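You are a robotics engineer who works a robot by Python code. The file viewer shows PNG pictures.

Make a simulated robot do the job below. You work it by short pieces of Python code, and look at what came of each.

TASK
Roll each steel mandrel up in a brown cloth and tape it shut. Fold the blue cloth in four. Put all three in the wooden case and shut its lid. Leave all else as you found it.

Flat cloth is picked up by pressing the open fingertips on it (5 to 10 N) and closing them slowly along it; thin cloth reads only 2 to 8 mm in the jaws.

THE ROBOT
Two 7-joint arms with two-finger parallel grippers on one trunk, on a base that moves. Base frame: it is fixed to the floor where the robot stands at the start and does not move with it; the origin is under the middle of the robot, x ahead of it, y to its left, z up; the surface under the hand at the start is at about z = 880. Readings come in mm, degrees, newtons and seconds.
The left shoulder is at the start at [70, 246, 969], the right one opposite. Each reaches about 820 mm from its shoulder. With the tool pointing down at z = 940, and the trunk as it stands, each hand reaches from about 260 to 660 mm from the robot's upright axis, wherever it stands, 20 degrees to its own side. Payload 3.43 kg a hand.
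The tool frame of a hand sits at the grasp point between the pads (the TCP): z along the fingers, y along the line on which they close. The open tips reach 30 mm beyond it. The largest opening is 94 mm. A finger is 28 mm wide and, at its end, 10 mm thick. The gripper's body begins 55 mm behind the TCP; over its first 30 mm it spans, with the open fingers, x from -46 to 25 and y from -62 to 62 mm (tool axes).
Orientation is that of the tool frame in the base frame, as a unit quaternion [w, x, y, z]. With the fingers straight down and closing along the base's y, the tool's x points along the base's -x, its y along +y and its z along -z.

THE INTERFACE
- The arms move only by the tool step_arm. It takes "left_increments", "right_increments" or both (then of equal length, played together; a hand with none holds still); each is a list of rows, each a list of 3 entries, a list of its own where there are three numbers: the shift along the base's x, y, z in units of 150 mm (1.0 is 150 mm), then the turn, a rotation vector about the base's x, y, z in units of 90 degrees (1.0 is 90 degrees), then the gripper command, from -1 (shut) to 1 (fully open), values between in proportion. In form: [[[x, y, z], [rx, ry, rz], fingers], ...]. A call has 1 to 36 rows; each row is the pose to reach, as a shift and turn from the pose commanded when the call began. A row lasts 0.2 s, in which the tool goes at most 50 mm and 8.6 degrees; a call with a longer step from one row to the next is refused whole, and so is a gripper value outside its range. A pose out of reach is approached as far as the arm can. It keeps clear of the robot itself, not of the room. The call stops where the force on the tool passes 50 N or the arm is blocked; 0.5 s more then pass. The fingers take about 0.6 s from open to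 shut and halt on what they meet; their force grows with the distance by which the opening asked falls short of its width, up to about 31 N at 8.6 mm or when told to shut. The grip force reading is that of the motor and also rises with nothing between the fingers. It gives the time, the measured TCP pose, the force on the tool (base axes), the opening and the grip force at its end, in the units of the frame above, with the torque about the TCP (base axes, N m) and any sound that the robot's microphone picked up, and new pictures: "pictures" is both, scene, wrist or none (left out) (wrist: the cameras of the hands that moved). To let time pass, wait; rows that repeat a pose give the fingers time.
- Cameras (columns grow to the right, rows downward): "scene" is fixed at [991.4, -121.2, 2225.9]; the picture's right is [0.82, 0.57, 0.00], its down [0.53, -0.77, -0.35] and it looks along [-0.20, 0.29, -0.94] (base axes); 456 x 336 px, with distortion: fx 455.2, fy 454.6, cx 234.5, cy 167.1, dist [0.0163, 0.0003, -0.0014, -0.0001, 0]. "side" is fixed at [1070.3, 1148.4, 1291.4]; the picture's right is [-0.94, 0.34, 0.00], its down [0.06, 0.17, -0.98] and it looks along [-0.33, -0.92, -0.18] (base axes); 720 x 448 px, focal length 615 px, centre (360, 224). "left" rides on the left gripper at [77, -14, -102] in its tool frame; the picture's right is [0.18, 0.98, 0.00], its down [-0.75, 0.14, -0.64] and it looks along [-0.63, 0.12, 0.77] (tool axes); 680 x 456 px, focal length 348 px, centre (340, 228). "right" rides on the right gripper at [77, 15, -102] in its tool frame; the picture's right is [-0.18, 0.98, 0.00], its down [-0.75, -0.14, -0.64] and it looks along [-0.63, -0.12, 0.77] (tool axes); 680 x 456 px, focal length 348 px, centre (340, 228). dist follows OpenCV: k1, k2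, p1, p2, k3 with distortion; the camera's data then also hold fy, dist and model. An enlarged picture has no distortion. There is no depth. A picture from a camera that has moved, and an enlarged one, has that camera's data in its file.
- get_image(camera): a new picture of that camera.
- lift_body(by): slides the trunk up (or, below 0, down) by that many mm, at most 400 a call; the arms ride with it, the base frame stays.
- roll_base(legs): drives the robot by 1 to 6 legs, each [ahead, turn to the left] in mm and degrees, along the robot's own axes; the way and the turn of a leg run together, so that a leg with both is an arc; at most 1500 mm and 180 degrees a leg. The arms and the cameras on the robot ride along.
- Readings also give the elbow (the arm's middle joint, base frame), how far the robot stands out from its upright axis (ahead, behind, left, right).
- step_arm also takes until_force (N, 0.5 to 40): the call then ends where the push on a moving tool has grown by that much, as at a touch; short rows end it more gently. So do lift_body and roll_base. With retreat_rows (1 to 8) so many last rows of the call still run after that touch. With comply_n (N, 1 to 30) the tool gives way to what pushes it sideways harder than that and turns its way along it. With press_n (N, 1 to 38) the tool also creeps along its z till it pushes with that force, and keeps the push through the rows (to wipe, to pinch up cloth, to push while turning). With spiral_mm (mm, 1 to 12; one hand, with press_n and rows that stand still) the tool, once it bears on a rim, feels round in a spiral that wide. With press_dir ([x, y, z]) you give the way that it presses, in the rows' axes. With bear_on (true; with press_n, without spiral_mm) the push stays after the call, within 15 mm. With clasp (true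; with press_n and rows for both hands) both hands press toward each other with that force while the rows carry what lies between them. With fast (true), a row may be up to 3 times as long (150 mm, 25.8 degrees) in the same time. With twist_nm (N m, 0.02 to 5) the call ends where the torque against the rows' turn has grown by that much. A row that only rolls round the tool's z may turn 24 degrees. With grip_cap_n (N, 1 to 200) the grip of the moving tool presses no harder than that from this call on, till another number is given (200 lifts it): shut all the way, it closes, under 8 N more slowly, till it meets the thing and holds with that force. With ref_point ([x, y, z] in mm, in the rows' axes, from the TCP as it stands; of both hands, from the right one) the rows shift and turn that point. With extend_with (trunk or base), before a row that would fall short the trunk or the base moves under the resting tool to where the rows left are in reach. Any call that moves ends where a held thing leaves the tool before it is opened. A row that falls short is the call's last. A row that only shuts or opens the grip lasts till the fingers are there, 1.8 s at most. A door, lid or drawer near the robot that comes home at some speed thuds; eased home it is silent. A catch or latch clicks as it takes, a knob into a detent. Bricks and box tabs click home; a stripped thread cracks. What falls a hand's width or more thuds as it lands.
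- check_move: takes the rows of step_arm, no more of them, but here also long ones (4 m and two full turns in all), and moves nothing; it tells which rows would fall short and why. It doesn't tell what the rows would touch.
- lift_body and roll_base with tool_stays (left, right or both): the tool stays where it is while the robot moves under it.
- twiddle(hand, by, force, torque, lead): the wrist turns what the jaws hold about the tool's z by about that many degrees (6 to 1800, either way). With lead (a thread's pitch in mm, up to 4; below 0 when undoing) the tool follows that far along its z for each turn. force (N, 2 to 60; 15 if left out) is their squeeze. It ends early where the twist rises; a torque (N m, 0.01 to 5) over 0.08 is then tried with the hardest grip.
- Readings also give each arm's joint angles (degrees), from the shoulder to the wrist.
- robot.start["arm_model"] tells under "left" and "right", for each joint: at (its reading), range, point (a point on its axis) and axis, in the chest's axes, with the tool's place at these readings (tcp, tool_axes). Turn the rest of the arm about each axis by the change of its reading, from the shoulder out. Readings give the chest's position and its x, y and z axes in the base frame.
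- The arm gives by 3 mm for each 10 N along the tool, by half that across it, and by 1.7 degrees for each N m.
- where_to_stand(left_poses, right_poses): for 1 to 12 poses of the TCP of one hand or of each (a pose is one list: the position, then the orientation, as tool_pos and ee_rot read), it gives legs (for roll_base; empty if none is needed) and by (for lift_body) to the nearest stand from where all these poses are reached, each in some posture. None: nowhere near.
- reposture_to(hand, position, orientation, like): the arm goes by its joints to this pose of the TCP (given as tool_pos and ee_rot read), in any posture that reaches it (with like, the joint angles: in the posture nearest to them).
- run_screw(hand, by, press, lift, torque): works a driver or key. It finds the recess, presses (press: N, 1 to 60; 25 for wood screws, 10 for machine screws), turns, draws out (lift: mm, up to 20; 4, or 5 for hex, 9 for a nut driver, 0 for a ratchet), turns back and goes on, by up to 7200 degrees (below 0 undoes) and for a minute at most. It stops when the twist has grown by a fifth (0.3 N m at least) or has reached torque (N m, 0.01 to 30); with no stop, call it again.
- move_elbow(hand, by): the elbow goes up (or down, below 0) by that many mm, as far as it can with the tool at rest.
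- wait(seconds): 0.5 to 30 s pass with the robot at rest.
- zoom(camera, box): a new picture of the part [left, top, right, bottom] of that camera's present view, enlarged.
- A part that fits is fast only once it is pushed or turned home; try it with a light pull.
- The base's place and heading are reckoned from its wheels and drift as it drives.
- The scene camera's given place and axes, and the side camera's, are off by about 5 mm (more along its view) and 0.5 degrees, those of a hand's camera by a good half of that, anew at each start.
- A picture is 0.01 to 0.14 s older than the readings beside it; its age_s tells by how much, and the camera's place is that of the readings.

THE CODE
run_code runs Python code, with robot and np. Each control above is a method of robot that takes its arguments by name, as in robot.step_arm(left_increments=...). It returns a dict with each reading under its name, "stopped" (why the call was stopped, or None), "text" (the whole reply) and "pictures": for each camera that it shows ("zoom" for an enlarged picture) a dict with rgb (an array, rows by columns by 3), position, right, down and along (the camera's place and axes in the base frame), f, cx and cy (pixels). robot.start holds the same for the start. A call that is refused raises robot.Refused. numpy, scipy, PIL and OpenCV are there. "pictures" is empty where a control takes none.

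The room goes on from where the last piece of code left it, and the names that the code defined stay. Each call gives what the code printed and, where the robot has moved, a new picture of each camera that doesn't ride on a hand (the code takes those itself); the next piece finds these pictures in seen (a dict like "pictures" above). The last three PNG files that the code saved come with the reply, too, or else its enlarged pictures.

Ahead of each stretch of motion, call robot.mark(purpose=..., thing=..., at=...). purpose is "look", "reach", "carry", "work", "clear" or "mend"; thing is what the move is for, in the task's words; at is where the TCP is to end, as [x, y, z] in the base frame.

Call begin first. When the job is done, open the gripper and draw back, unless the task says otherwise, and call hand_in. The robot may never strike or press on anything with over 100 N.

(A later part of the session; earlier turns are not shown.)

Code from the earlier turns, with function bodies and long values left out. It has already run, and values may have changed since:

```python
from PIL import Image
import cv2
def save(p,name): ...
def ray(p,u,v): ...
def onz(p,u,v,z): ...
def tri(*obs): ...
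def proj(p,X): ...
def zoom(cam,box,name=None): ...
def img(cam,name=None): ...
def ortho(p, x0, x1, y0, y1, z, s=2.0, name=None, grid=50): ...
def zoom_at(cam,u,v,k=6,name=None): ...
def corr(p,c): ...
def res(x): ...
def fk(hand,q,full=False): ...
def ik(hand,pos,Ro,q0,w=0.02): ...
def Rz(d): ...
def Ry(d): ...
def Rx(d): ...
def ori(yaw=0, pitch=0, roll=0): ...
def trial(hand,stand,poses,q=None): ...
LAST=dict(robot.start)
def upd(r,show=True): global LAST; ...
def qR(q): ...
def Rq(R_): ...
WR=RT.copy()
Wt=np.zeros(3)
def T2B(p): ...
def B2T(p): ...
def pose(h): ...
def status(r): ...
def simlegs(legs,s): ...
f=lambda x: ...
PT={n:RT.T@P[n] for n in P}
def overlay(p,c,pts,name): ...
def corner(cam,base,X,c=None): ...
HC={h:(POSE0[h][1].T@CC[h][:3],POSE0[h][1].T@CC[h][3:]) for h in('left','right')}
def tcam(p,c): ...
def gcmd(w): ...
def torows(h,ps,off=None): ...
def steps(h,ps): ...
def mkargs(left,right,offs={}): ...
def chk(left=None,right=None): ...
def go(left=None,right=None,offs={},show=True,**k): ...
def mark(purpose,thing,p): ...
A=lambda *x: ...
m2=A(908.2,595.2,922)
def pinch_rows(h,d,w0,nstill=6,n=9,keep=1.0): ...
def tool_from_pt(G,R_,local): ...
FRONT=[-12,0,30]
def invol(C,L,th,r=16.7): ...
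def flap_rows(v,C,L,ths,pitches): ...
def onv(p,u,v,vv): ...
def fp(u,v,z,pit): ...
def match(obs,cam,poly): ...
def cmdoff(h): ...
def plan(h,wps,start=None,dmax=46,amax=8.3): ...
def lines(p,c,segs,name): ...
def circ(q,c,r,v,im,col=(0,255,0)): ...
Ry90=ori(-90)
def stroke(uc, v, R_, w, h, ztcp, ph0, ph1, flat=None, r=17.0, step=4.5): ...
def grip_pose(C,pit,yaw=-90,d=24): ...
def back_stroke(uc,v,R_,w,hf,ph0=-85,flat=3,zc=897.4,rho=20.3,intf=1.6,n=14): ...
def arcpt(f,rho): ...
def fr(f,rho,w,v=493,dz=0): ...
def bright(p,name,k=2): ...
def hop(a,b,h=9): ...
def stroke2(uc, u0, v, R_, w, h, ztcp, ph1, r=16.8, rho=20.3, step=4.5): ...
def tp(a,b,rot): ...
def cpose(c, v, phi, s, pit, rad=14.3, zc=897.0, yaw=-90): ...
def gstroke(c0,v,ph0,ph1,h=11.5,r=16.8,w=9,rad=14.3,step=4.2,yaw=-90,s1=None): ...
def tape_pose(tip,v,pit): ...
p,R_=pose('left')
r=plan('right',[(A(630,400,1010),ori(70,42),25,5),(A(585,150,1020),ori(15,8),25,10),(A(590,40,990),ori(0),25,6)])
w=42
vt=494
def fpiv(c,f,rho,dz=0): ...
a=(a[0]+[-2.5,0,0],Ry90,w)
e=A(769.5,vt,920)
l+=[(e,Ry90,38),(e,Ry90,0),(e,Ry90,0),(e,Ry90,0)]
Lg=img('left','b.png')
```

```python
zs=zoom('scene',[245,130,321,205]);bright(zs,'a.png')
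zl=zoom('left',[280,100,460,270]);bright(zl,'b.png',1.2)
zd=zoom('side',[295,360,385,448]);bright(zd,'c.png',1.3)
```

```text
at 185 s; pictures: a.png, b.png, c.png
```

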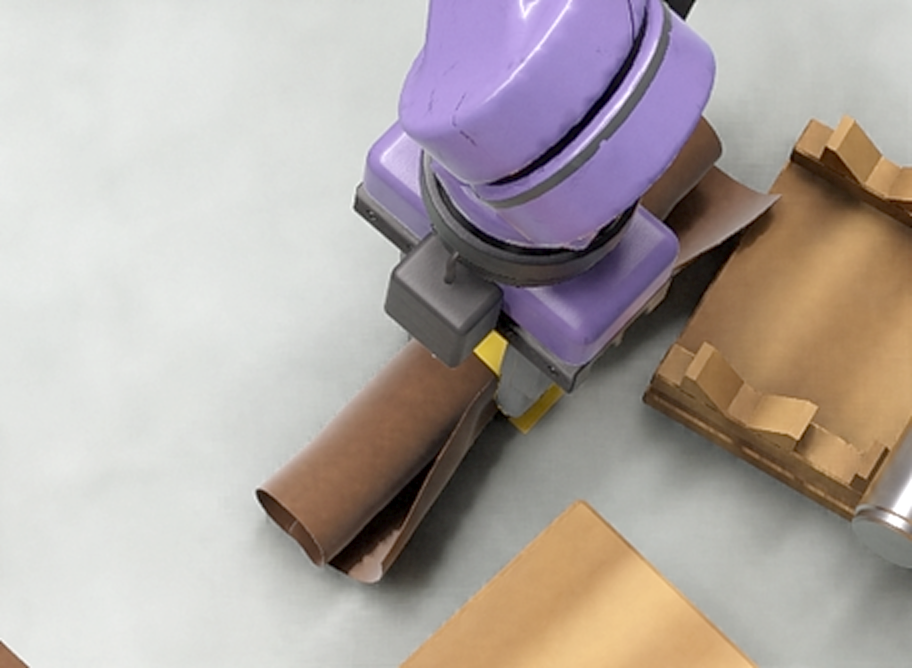

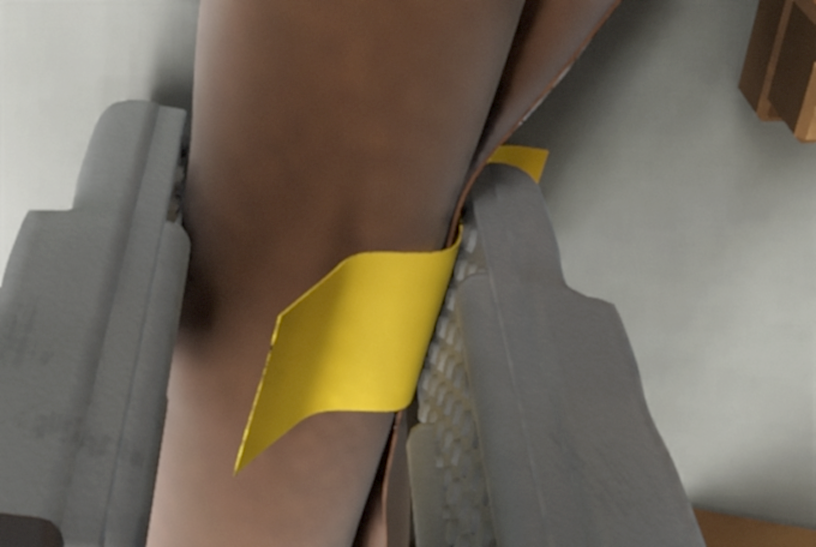

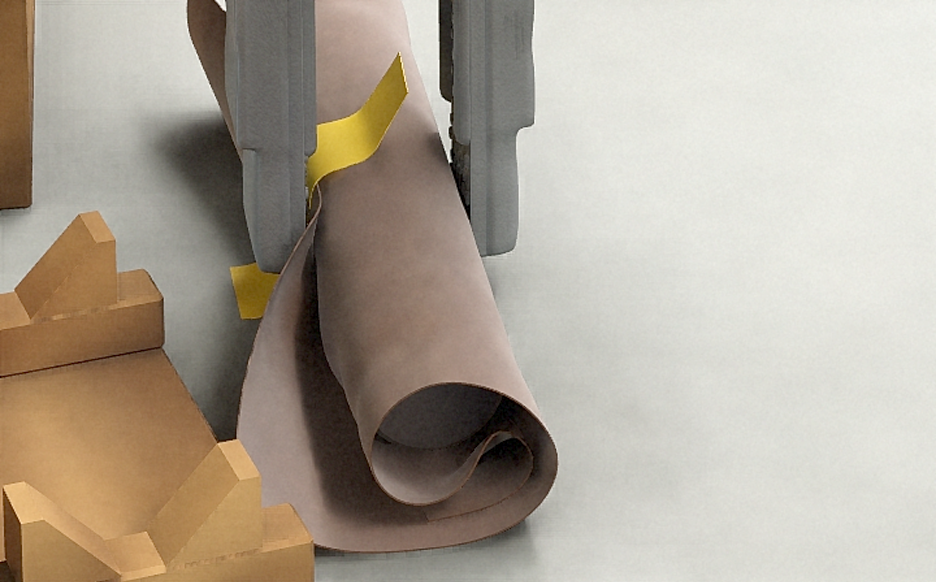

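```python
l=[(A(770,495,920),Ry90,46)]
l+=plan('left',[(A(771,495,940),Ry90,50,3),(A(775,495,960),Ry90,40,2),(A(782,495,958),Ry90,9,3)],start=l[-1])
mark('mend','tape',A(779,495,942))
go(l)
Lg=img('left','b.png')
zd=zoom('side',[290,345,420,448],'c.png')
ortho(tcam(Lg,'left'),720,820,450,600,898,s=4,name='a.png',grid=10);
```

```text
t 187.1 stopped: None
  left [781.7 494.6 958. ] z [-0.0, -0.0, -1.0] y [1.0, -0.0, -0.0] F [-0.5  0.6 -0.6] w 9.6 g 0.0 q [125, 34, 60, 88, -30, -101, -12]
  right [589.7  40.8 990. ] z [-0.0, 0.01, -1.0] y [-0.0, 1.0, 0.01] F [ 0.4 -0.2 -0.1] w 24.4 g 0.1 q [151, 76, 53, 128, -23, -123, 90]
   left joints allow a turn about the tool's z of [200.0, -240.0]
at 187 s; pictures: scene, side, b.png, c.png, a.png
```

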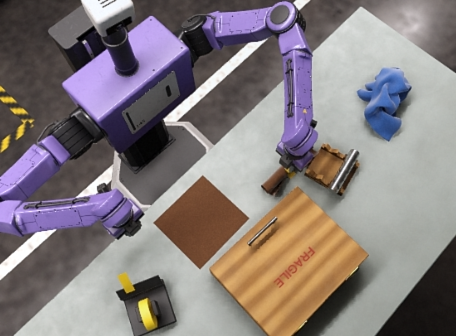

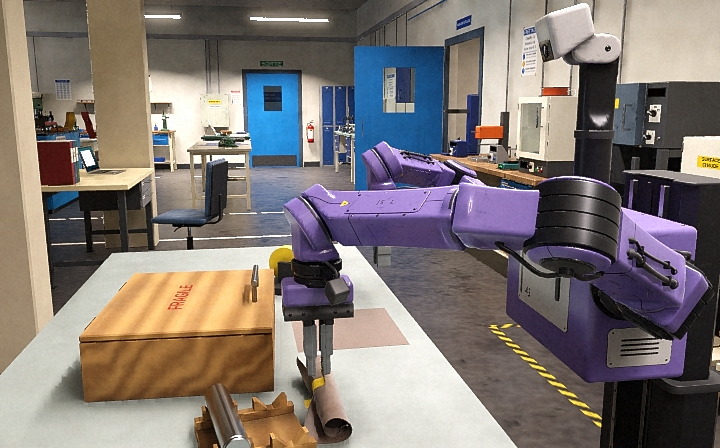

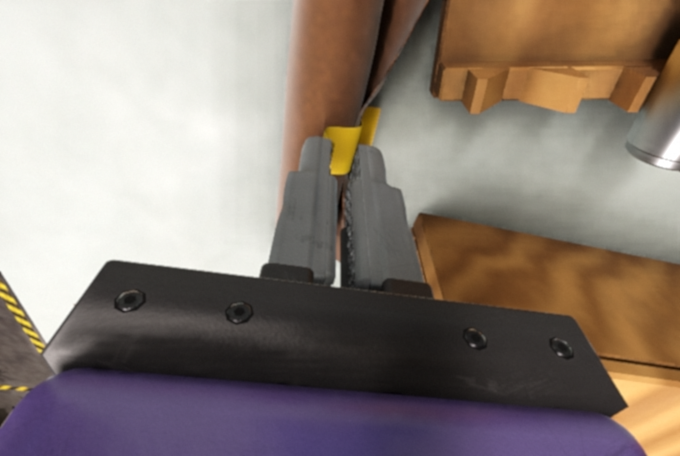

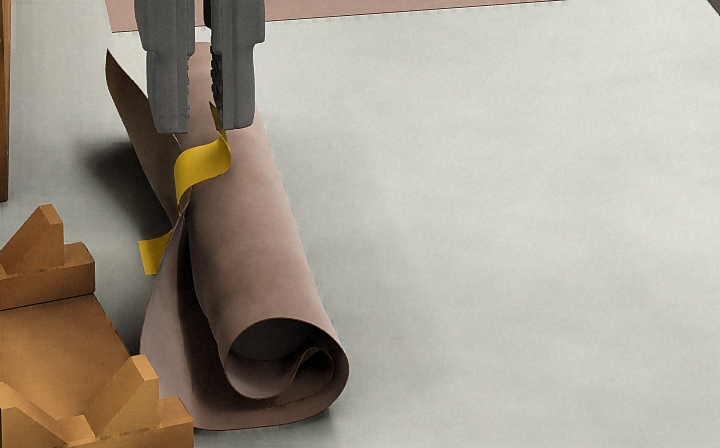

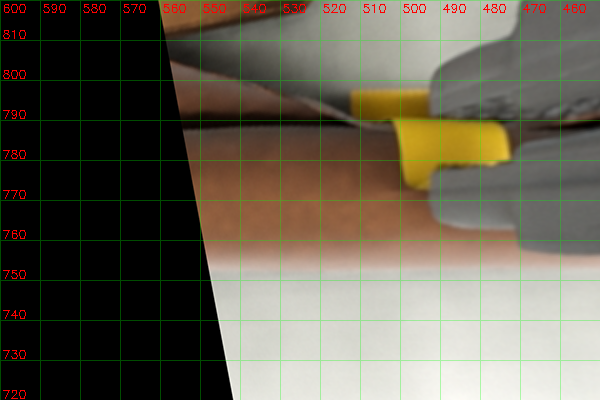

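```python
w=45;vt=495
def fcorner(c,f,corner,rho=17.6):
    # front finger; corner=3 (pad side) or 7 (outer side) mm from its pad face
    f=np.radians(f);return (A(c+rho*np.sin(f)-corner-w/2,vt,897+rho*np.cos(f)-3+30),Ry90,w)
a=fcorner(771,27,3,19)
l=plan('left',[(A(766,vt,957),Ry90,w,3),(a[0]+[1.5,0,5],Ry90,w,2),a+(2,)])
for f in(21,14,7,0): l.append(fcorner(771-19.7*np.radians(27-f),f,3,18+f/27))
c=771-19.7*np.radians(27)
l+=[fcorner(c-2,0,5,18),fcorner(c-4,0,7,18)]
for f in(-7,-14,-19): l.append(fcorner(c-4+19.7*np.radians(f),f,7,18.1))
cn=c-4-19.7*np.radians(19);print(cn)
cs=cn-2
l+=[(l[-1][0]+[2,0,7],Ry90,w),(A(cs-14,vt,950),Ry90,w),(A(cs,vt,945),Ry90,w),(A(cs,vt,933),Ry90,w),(A(cs,vt,922),Ry90,43),(A(cs,vt,920),Ry90,39),(A(cs,vt,920),Ry90,0),(A(cs,vt,920),Ry90,0)]
chk(l)
go(l)
Lg=img('left','b.png')
zd=zoom('side',[300,345,430,448],'c.png')
zs=zoom('scene',[240,130,316,205]);bright(zs,'a.png')
```

```text
751.1838263184274
left 24 rows, max step (np.float64(17.5), 0.1)
every row is in reach
t 192.8 stopped: None
  left [749.4 495.  920.4] z [0.01, -0.0, -1.0] y [1.0, -0.0, 0.01] F [ 0.8 -0.5 -0.4] w 34.0 g 31.0 q [124, 39, 59, 100, -37, -94, -9]
  right [589.8  40.6 989.9] z [-0.0, 0.01, -1.0] y [-0.0, 1.0, 0.01] F [ 0.3  0.2 -0.3] w 24.4 g 0.0 q [151, 76, 53, 128, -23, -123, 90]
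   left_mean force [0.65, -0.78, -0.25]
   right_mean force [0.37, 0.09, -0.2]
   left joints allow a turn about the tool's z of [210.0, -240.0]
at 193 s; pictures: scene, side, b.png, c.png, a.png
```

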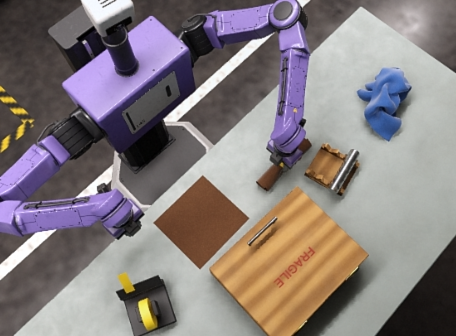

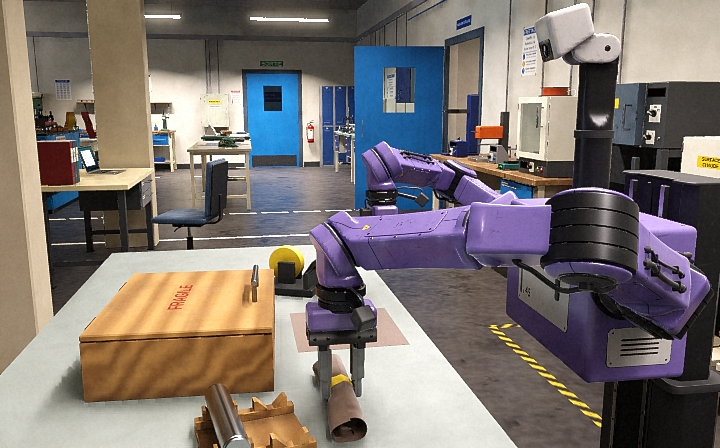

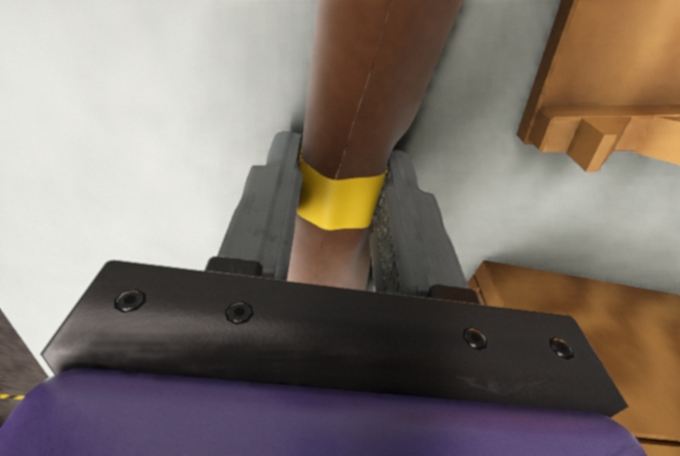

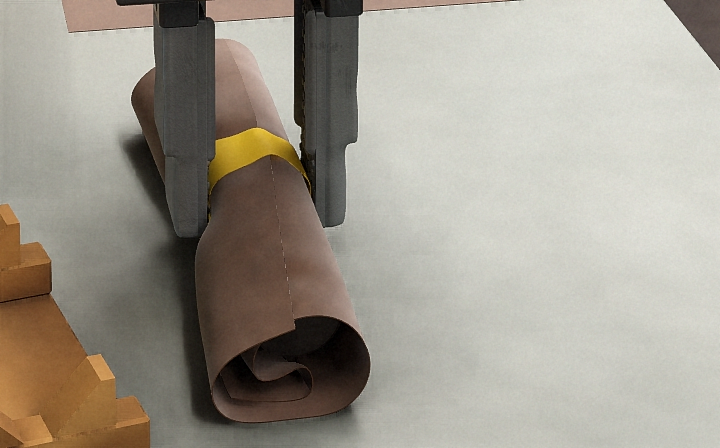

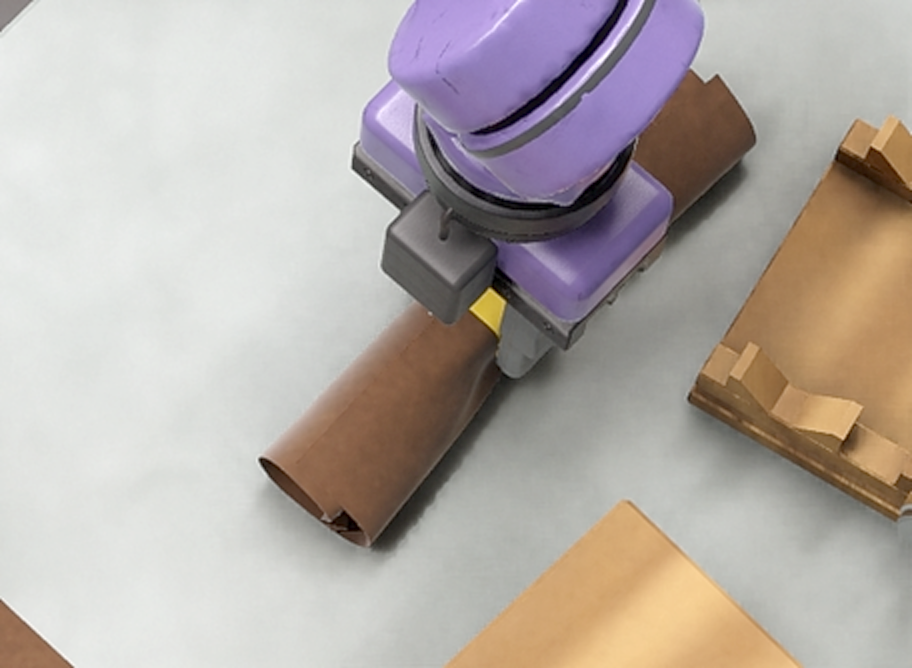

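```python
p,R_=pose('left')
Rm2=ori(-78.4)
Rm2=Rz(11.6)@ori(-90,8)
g2=m2-Rm2[:,2]*19.5
l=[(p,Ry90,50)]
l+=plan('left',[(p+[0,0,35],Ry90,56,3),(A(830,545,1000),Rz(6)@ori(-90,5),54,5),(g2-Rm2[:,2]*45,Rm2,52,5),(g2,Rm2,52,4)],start=l[-1])
chk(l)
mark('reach','steel mandrel',g2)
go(l)
Lg=img('left','b.png')
zd=zoom('side',[310,360,420,440],'c.png')
zs=zoom('scene',[240,130,316,205]);bright(zs,'a.png')
```

```text
left 18 rows, max step (np.float64(26.1), 2.0)
every row is in reach
t 197.0 stopped: None
  left [904.9 594.3 940.7] z [0.13, 0.03, -0.99] y [0.97, 0.2, 0.13] F [ 0.   0.4 -0.5] w 52.8 g 0.0 q [114, 30, 60, 58, -39, -98, -25]
  right [589.7  40.9 990.1] z [-0.0, 0.01, -1.0] y [-0.0, 1.0, 0.01] F [ 0.7  0.3 -0.6] w 24.4 g 0.0 q [151, 76, 53, 128, -23, -123, 90]
   left joints allow a turn about the tool's z of [160.0, -230.0]
at 197 s; pictures: scene, side, b.png, c.png, a.png
```

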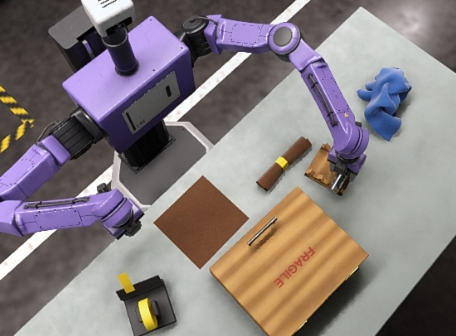

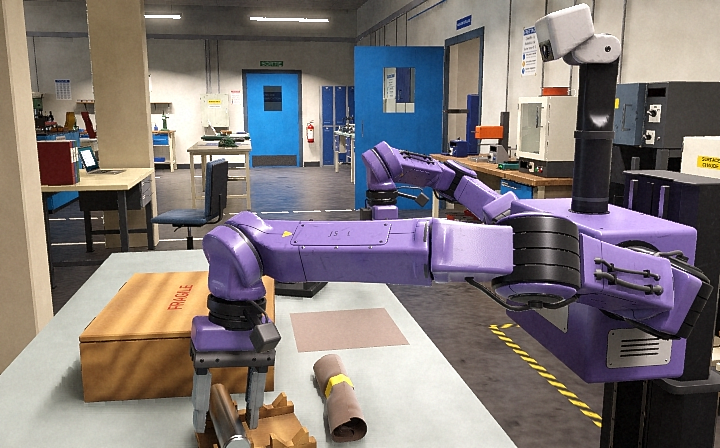

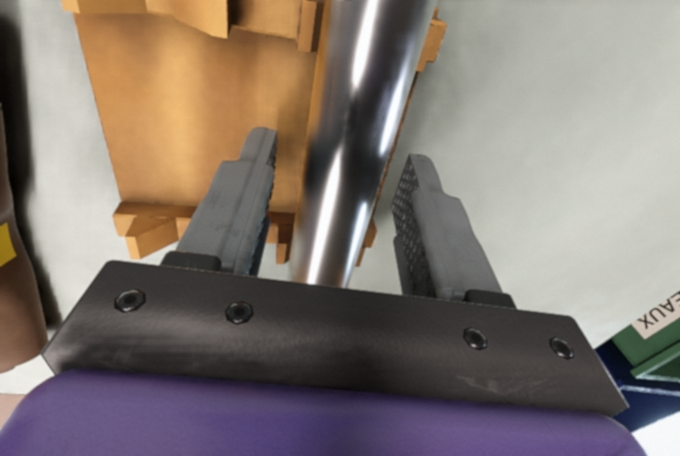

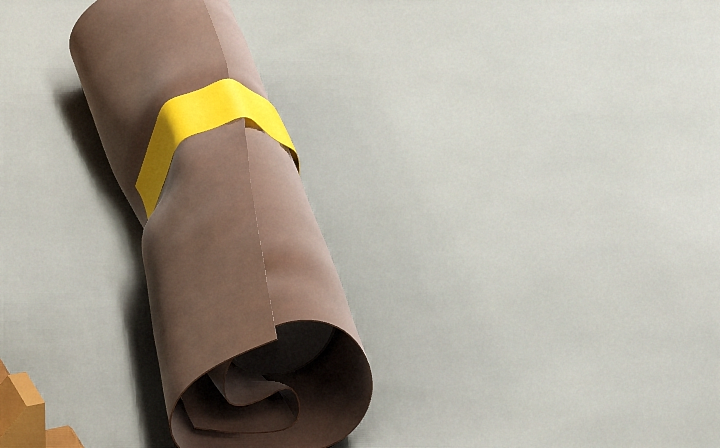

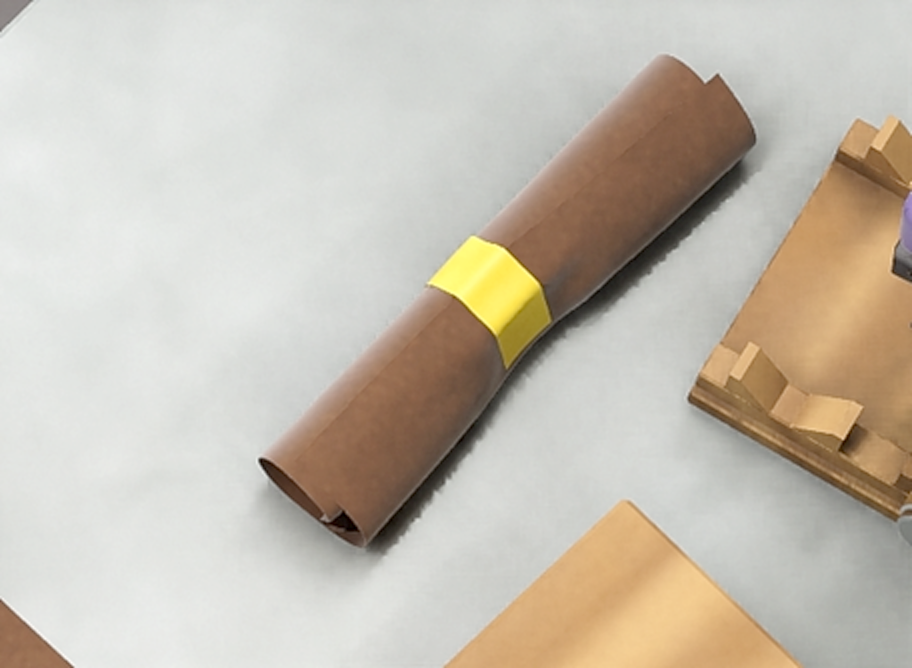

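```python
p,R_=pose('left')
go([(p,R_,0)],show=False)
va=193.7;tgt=A(700,va,916.7)
mark('carry','steel mandrel',tgt)
l=plan('left',[(p+[-5,0,40],R_,0,4),(A(780,535,990),Rz(6)@ori(-90,4),0,5),(A(706,300,980),Ry90,0,7),(tgt+[0,5,28],Ry90,0,5),(tgt+[0,0,8],Ry90,0,3)])
chk(l)
go(l)
p,R_=pose('left')
t=A(700,va,912)
go([(p+(t-p)*s,Ry90,0) for s in np.linspace(0,1,6)[1:]],until_force=7)
zd=zoom('side',[280,270,440,380],'c.png');Lg=img('left','b.png')
```

```text
left 24 rows, max step (np.float64(41.4), 1.7)
every row is in reach
t 203.9 stopped: None
  left [700.1 194.2 925.3] z [0.0, -0.0, -1.0] y [1.0, 0.01, 0.0] F [-0.2 -0.2 -9.8] w 31.7 g 31.4 q [120, -11, 66, 67, -23, -93, 7]
  right [590.5  40.4 989.5] z [-0.0, 0.01, -1.0] y [-0.0, 1.0, 0.01] F [ 0.5  0.3 -0.3] w 24.4 g 0.1 q [151, 76, 53, 128, -23, -123, 90]
   left joints allow a turn about the tool's z of [220.0, -70.0]
t 205.6 stopped: stopped in row 5 (left hand): the force on the tool changed by as much as was asked; the commanded pose now lies on the row's line, as far along as the tool got
  left [699.  194.  916.3] z [-0.0, 0.01, -1.0] y [1.0, -0.0, -0.0] F [-0.   0.3 -7. ] w 31.7 g 30.9 q [119, -11, 65, 67, -23, -92, 6]
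  right [590.2  40.5 989.5] z [-0.0, 0.01, -1.0] y [-0.0, 1.0, 0.01] F [ 0.2 -0.1  0.2] w 24.4 g 0.0 q [151, 76, 53, 128, -23, -123, 90]
   left joints allow a turn about the tool's z of [220.0, -70.0]
   stopped in row 5 (left hand) the force on the tool changed by as much as was asked; the commanded pose now lies on the row's line, as far along as the tool got
at 206 s; pictures: scene, side, c.png, b.png
```

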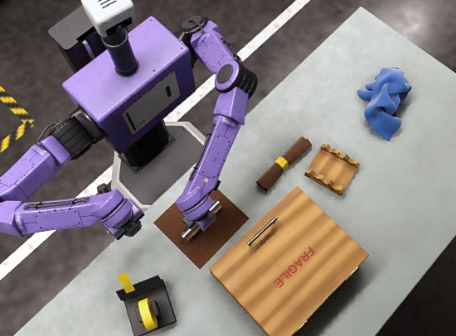

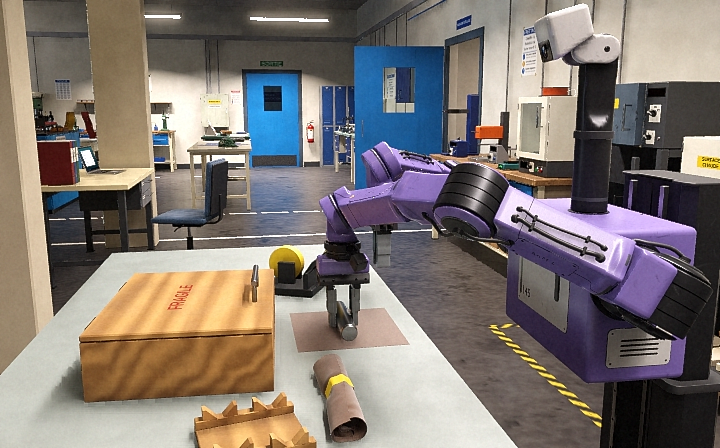

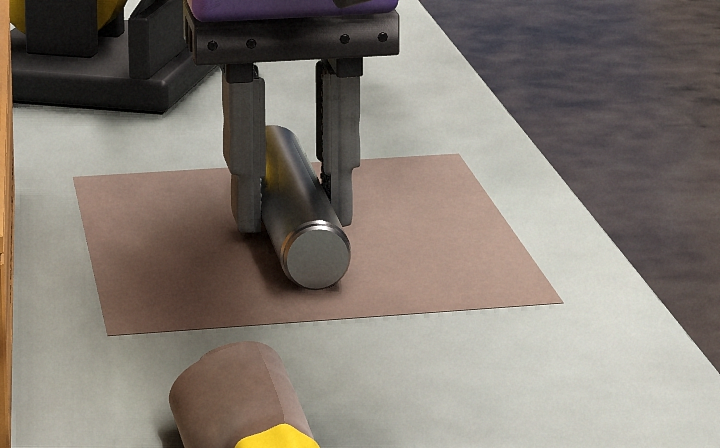

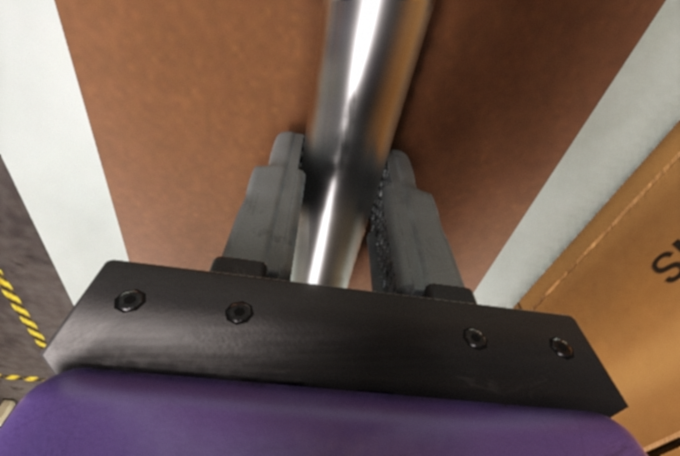

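```python
p,R_=pose('left')
mark('clear','steel mandrel',p)
go([(p+[0,0,-1.8],R_,0),(p+[0,0,-1.8],R_,36),(p+[0,0,-1.8],R_,44)],show=False)
pL=A(594.5,va+84.5,914);pR=A(594.5,va-84.5,914)
p,R_=pose('left')
l=plan('left',[(p+[0,0,42],R_,44,3),(A(630,va+66,965),ori(-35),30,9),(pL+[0,0,20],ori(0),25,6),(pL,ori(0),25,3)])
pr=pose('right')+(25,)
r=[pr]*8+plan('right',[(pR+[0,-8,24],ori(0),25,10),(pR,ori(0),25,3)])
chk(l,r)
mark('reach','brown cloth',pL)
go(l,r)
Lg=img('left','a.png');Rg=img('right','b.png')
zd=zoom('side',[280,270,440,380],'c.png')
```

```text
left 21 rows, max step (np.float64(19.8), 8.1)
right 21 rows, max step (np.float64(10.7), 0.1)
every row is in reach
t 212.3 stopped: None
  left [594.2 279.1 913.7] z [-0.0, -0.0, -1.0] y [-0.0, 1.0, -0.0] F [-0.5  0.6 -0.4] w 25.7 g 0.0 q [152, -6, 50, 107, -5, -62, 80]
  right [594.5 109.3 914.6] z [0.0, -0.0, -1.0] y [-0.0, 1.0, -0.0] F [ 0.5  0.3 -0.3] w 24.4 g 0.0 q [139, 64, 52, 133, -40, -99, 89]
   left joints allow a turn about the tool's z of [340.0, -70.0]
   right joints allow a turn about the tool's z of [110.0, -310.0]
at 212 s; pictures: scene, side, a.png, b.png, c.png
```

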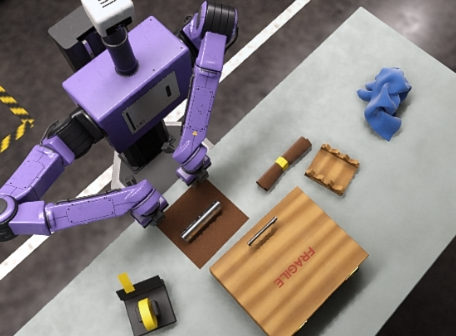

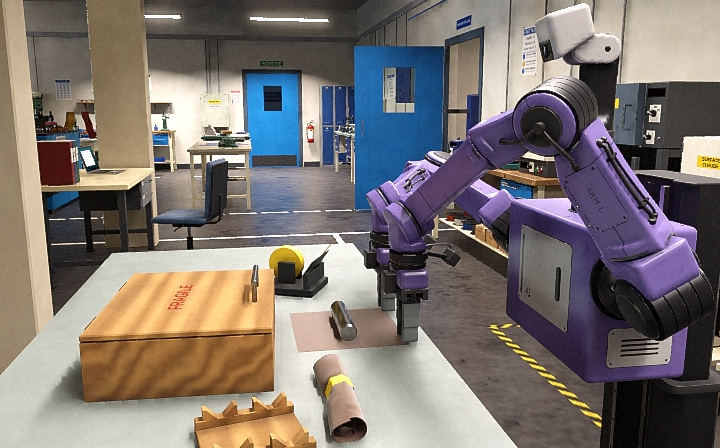

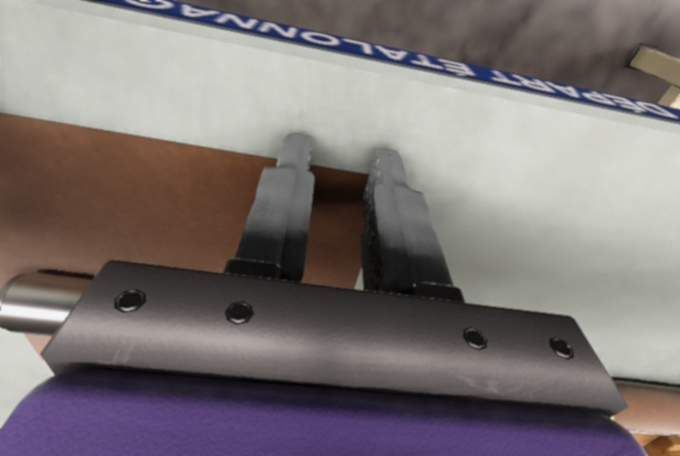

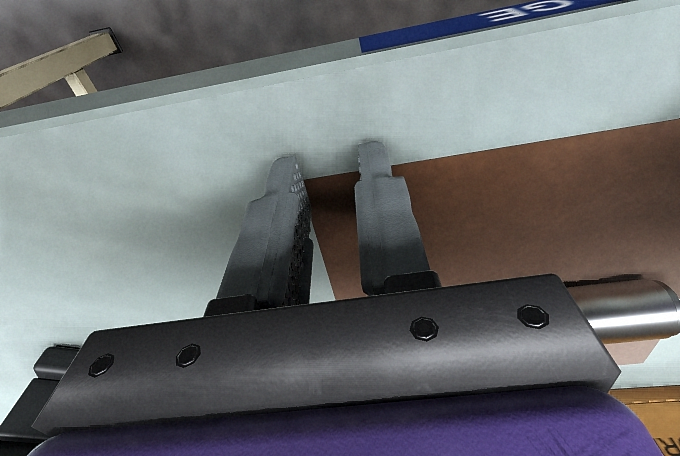

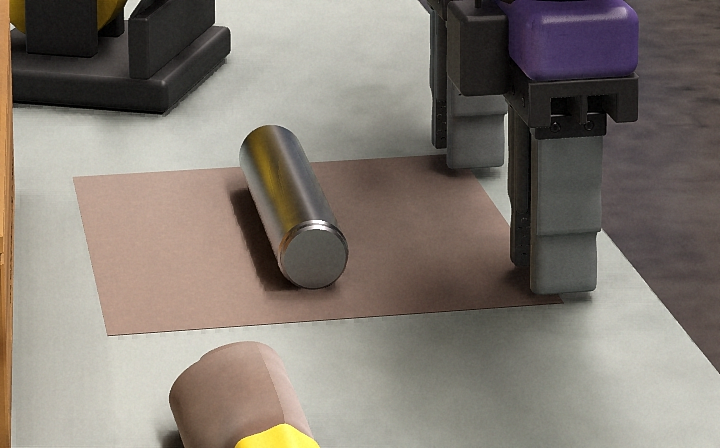

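```python
zl=zoom('left',[250,110,430,310]);zr=zoom('right',[240,120,420,320])
for h,z_,nm in(('left',zl,'a.png'),('right',zr,'b.png')):
    q=tcam(z_,h);p,R_=pose(h);w=LAST[h+'_width'];im=z_['rgb'].copy()
    for sx in(-12.5,12.5):
        for sy in(-w/2,w/2):
            u,v=proj(q,p+R_@A(sx,sy,30));cv2.circle(im,(int(u),int(v)),2,(255,0,0),-1)
    for a,b in(('A_nearL','A_farL'),('A_nearR','A_farR'),('A_nearL','A_nearR')):
        cv2.line(im,tuple(proj(q,PT[a]).astype(int).tolist()),tuple(proj(q,PT[b]).astype(int).tolist()),(0,255,0),1)
    Image.fromarray(im).save(nm)
```

```text
at 212 s; pictures: a.png, b.png
```

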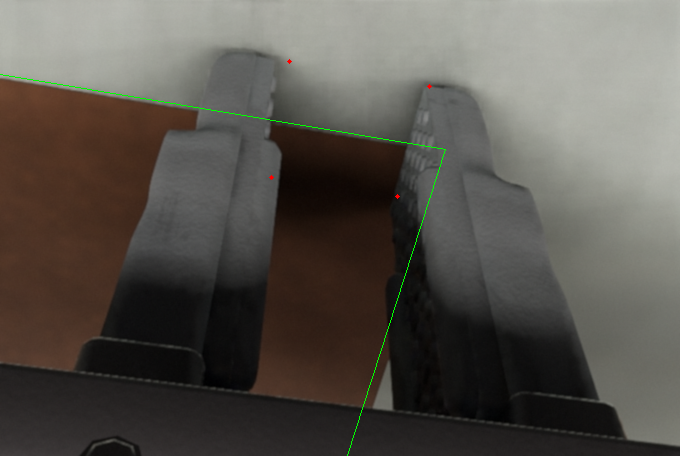

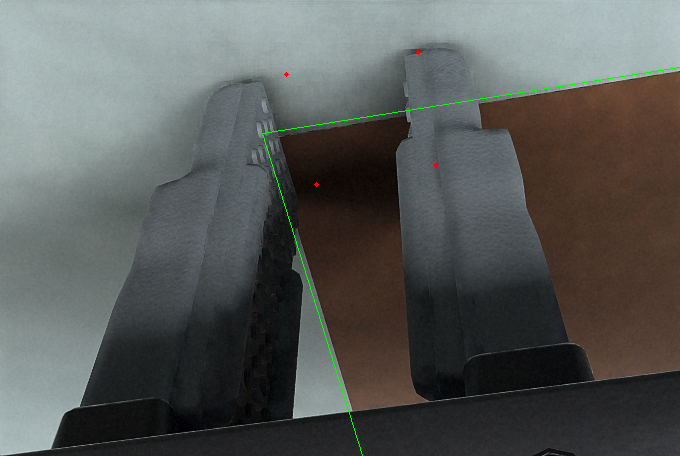

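```python
Wt=Wt+WR@A(0,3.7,0)
HC['right']=(HC['right'][0]+A(0,3.3,0),HC['right'][1]);HC['left']=(HC['left'][0]+A(0,1.5,0),HC['left'][1])
mark('work','brown cloth',A(594.5,va+73,911))
go([(A(594.5,va+84,912.8),ori(0),25)],[(A(594.5,va-84,912.8),ori(0),25)],show=False)
l=pinch_rows('left',A(0,-1,0),25,nstill=4,n=5);r=pinch_rows('right',A(0,1,0),25,nstill=4,n=5)
go(l,r,press_n=7)
Lg=img('left','a.png');Rg=img('right','b.png')
zd=zoom('side',[280,270,440,380],'c.png')
```

```text
t 215.5 stopped: None
  left [594.7 266.8 911. ] z [0.0, -0.0, -1.0] y [-0.0, 1.0, -0.0] F [-0.8  2.3  7.3] w 1.7 g 31.1 q [152, -7, 50, 106, -5, -62, 81]
  right [594.4 120.6 911.2] z [0.0, 0.0, -1.0] y [0.0, 1.0, 0.0] F [ 0.6 -1.   5.8] w 1.7 g 30.4 q [136, 61, 54, 133, -41, -97, 91]
   left_mean force [-0.08, 2.21, 6.9]
   right_mean force [-0.02, -1.46, 7.55]
   left joints allow a turn about the tool's z of [340.0, -50.0]
   right joints allow a turn about the tool's z of [120.0, -280.0]
at 215 s; pictures: scene, side, a.png, b.png, c.png
```

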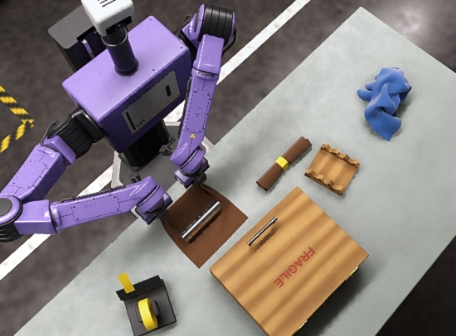

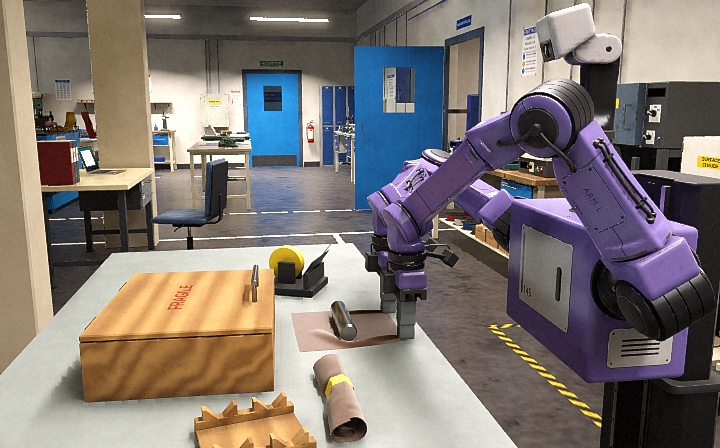

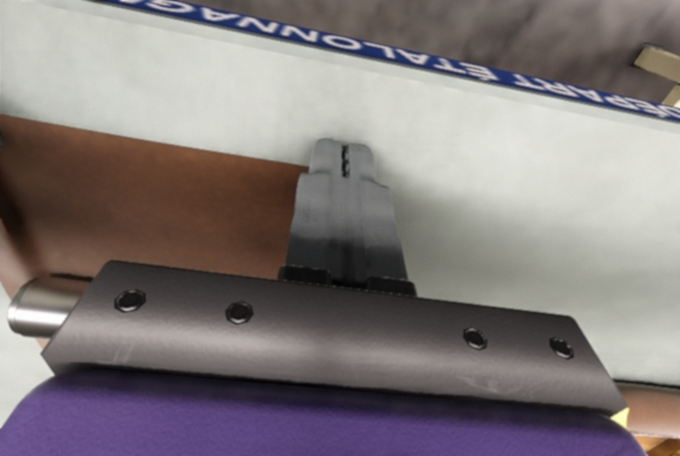

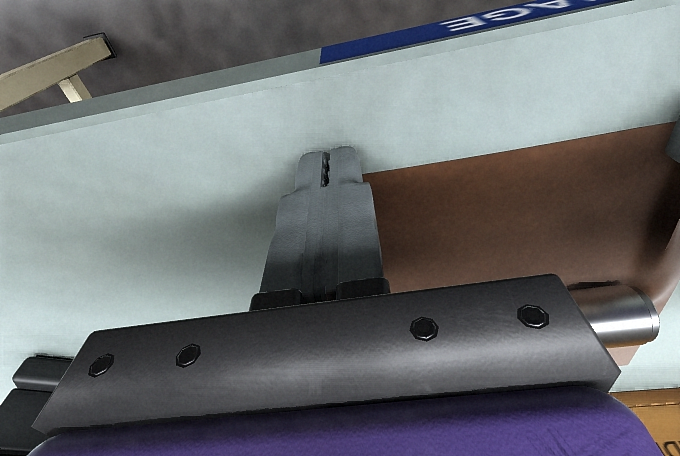

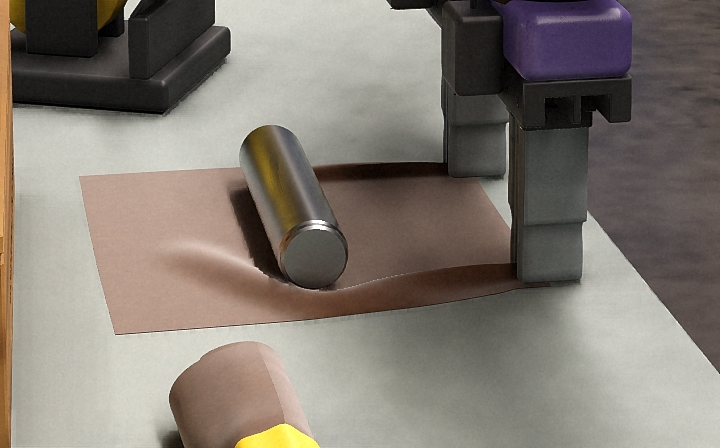

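```python
C=(699.5,897.5)
ths=[3,10,20,32,45,58,71,84,97,110,122,132,139,142]
def frows(v,sg):
    out=[]
    for th in ths:
        k=min(th/110,1);R_=ori(0,-25*k);G=invol(C,92.5-9*k,th);G[1]=v-sg*2*k
        out.append((tool_from_pt(G,R_,FRONT),R_,0))
    return out
l=frows(266.8,1);r=frows(120.6,-1)
chk(l,r);print(l[-1][0])
mark('work','brown cloth',l[-1][0])
off=A(0,0,-2.1)
go(l,r,offs={'left':off,'right':off})
Lg=img('left','a.png');Rg=img('right','b.png')
zd=zoom('side',[280,270,440,380],'c.png')
```

```text
left 14 rows, max step (np.float64(19.1), 3.0)
right 14 rows, max step (np.float64(19.1), 3.0)
every row is in reach
[724.2 264.8 968.8]
t 218.7 stopped: None
  left [724.3 263.8 967.6] z [-0.43, 0.01, -0.9] y [0.0, 1.0, 0.0] F [-1.4  0.4  0. ] w 1.7 g 31.0 q [122, -13, 45, 48, 29, -124, 87]
  right [724.5 122.7 968.7] z [-0.42, 0.0, -0.91] y [-0.0, 1.0, 0.0] F [0.5 1.5 0.8] w 1.7 g 30.6 q [126, 30, 52, 79, 3, -127, 79]
   left joints allow a turn about the tool's z of [310.0, -70.0]
   right joints allow a turn about the tool's z of [140.0, -290.0]
at 219 s; pictures: scene, side, a.png, b.png, c.png
```

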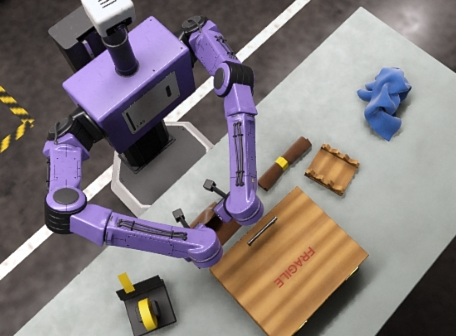

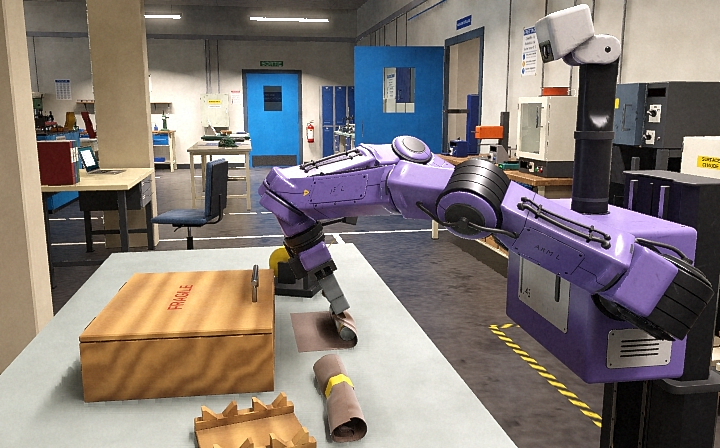

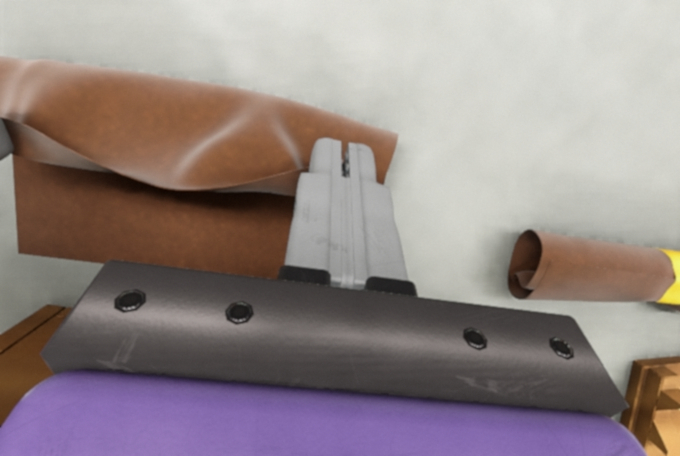

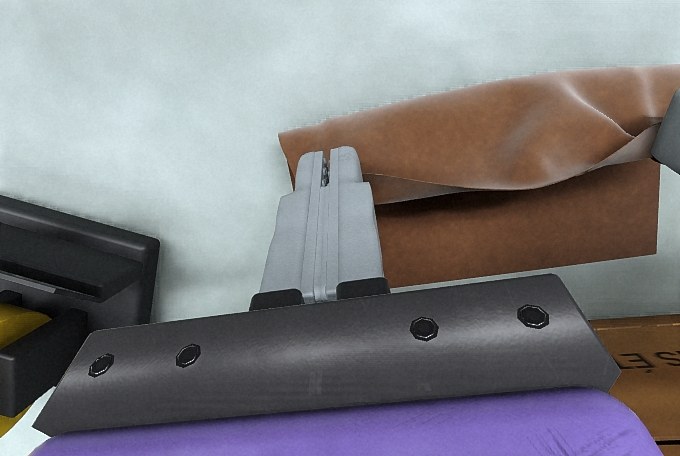

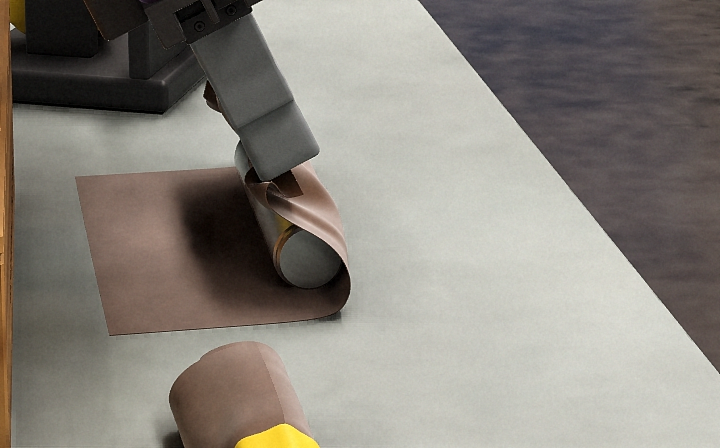

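```python
def rel(h,v,sg):
    return plan(h,[fp(729,v,931,-24)+(0,2),fp(742,v+2*sg,925,-20)+(6,3),fp(757,v+5*sg,919,-14)+(6,3),fp(770,v+8*sg,917,-9)+(20,3),fp(770,v+10*sg,945,-3)+(26,3)])
l=rel('left',264,1);r=rel('right',122.7,-1)
chk(l,r)
mark('work','brown cloth',l[-1][0])
go(l,r)
Lg=img('left','a.png');Rg=img('right','b.png')
zd=zoom('side',[270,280,400,370],'c.png')
```

```text
left 14 rows, max step (np.float64(13.2), 2.5)
right 14 rows, max step (np.float64(13.2), 2.5)
every row is in reach
t 221.9 stopped: None
  left [759.7 274.1 975.8] z [-0.05, -0.0, -1.0] y [0.0, 1.0, -0.0] F [-0.9  0.1 -1. ] w 25.7 g 0.0 q [134, -10, 42, 63, 6, -94, 73]
  right [759.6 112.9 975.1] z [-0.06, -0.0, -1.0] y [-0.0, 1.0, -0.0] F [ 0.5  0.7 -0.4] w 25.7 g 0.1 q [127, 38, 59, 88, -25, -107, 73]
   left joints allow a turn about the tool's z of [300.0, -50.0]
   right joints allow a turn about the tool's z of [150.0, -290.0]
at 222 s; pictures: scene, side, a.png, b.png, c.png
```

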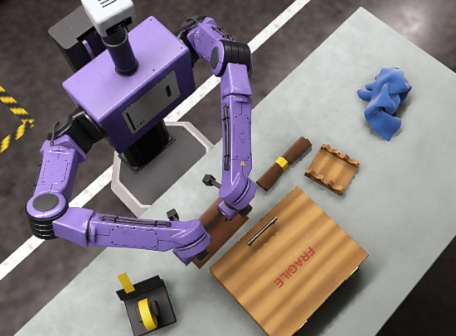

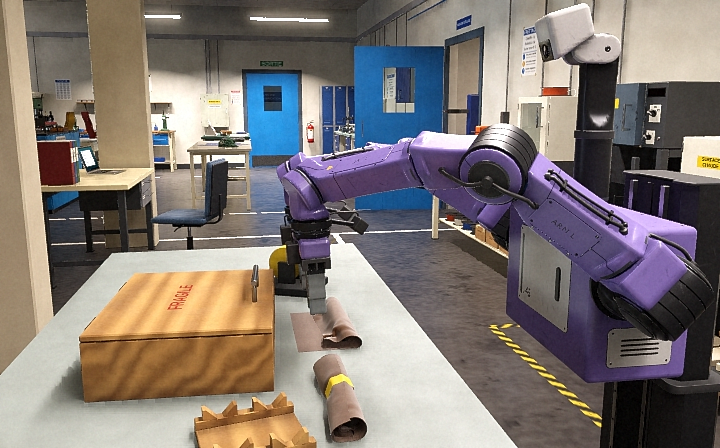

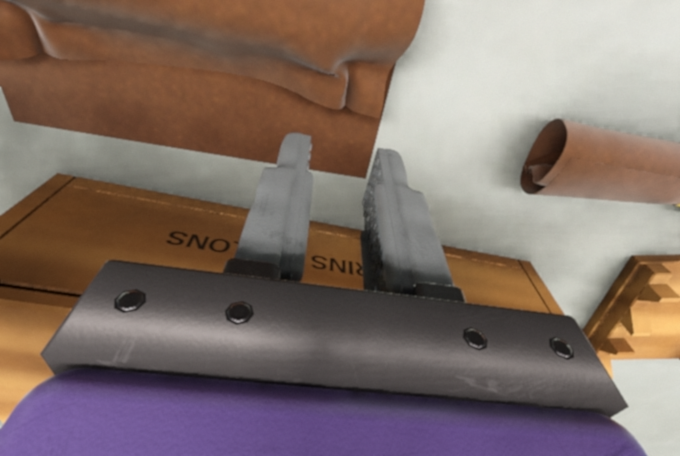

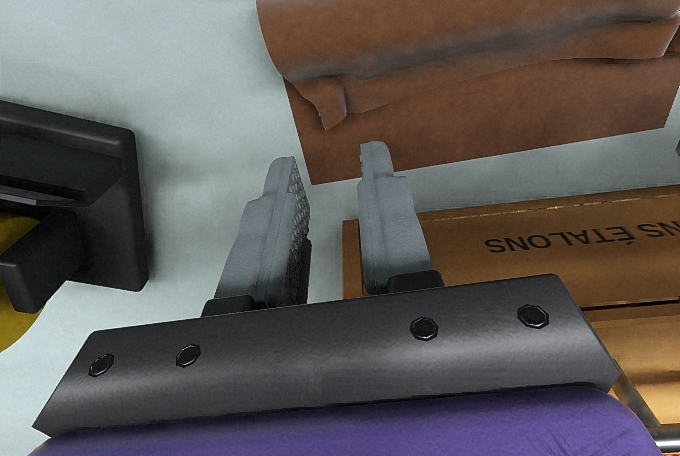

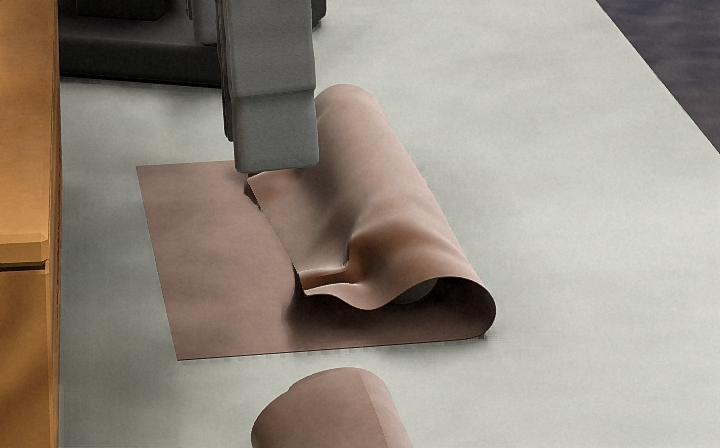

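```python
zd=zoom('side',[300,300,380,360]);q=tcam(zd,'side')
im=np.clip(zd['rgb'].astype(float)**.6*9,0,255).astype('u1');circ(q,(704,897.3),16,264,im)
Image.fromarray(im).save('c.png')
ortho(tcam(Lg,'left'),660,810,80,310,890,s=3.5,name='a.png',grid=10);ortho(tcam(Rg,'right'),660,810,80,310,890,s=3.5,name='b.png',grid=10);
```

```text
at 222 s; pictures: c.png, a.png, b.png
```

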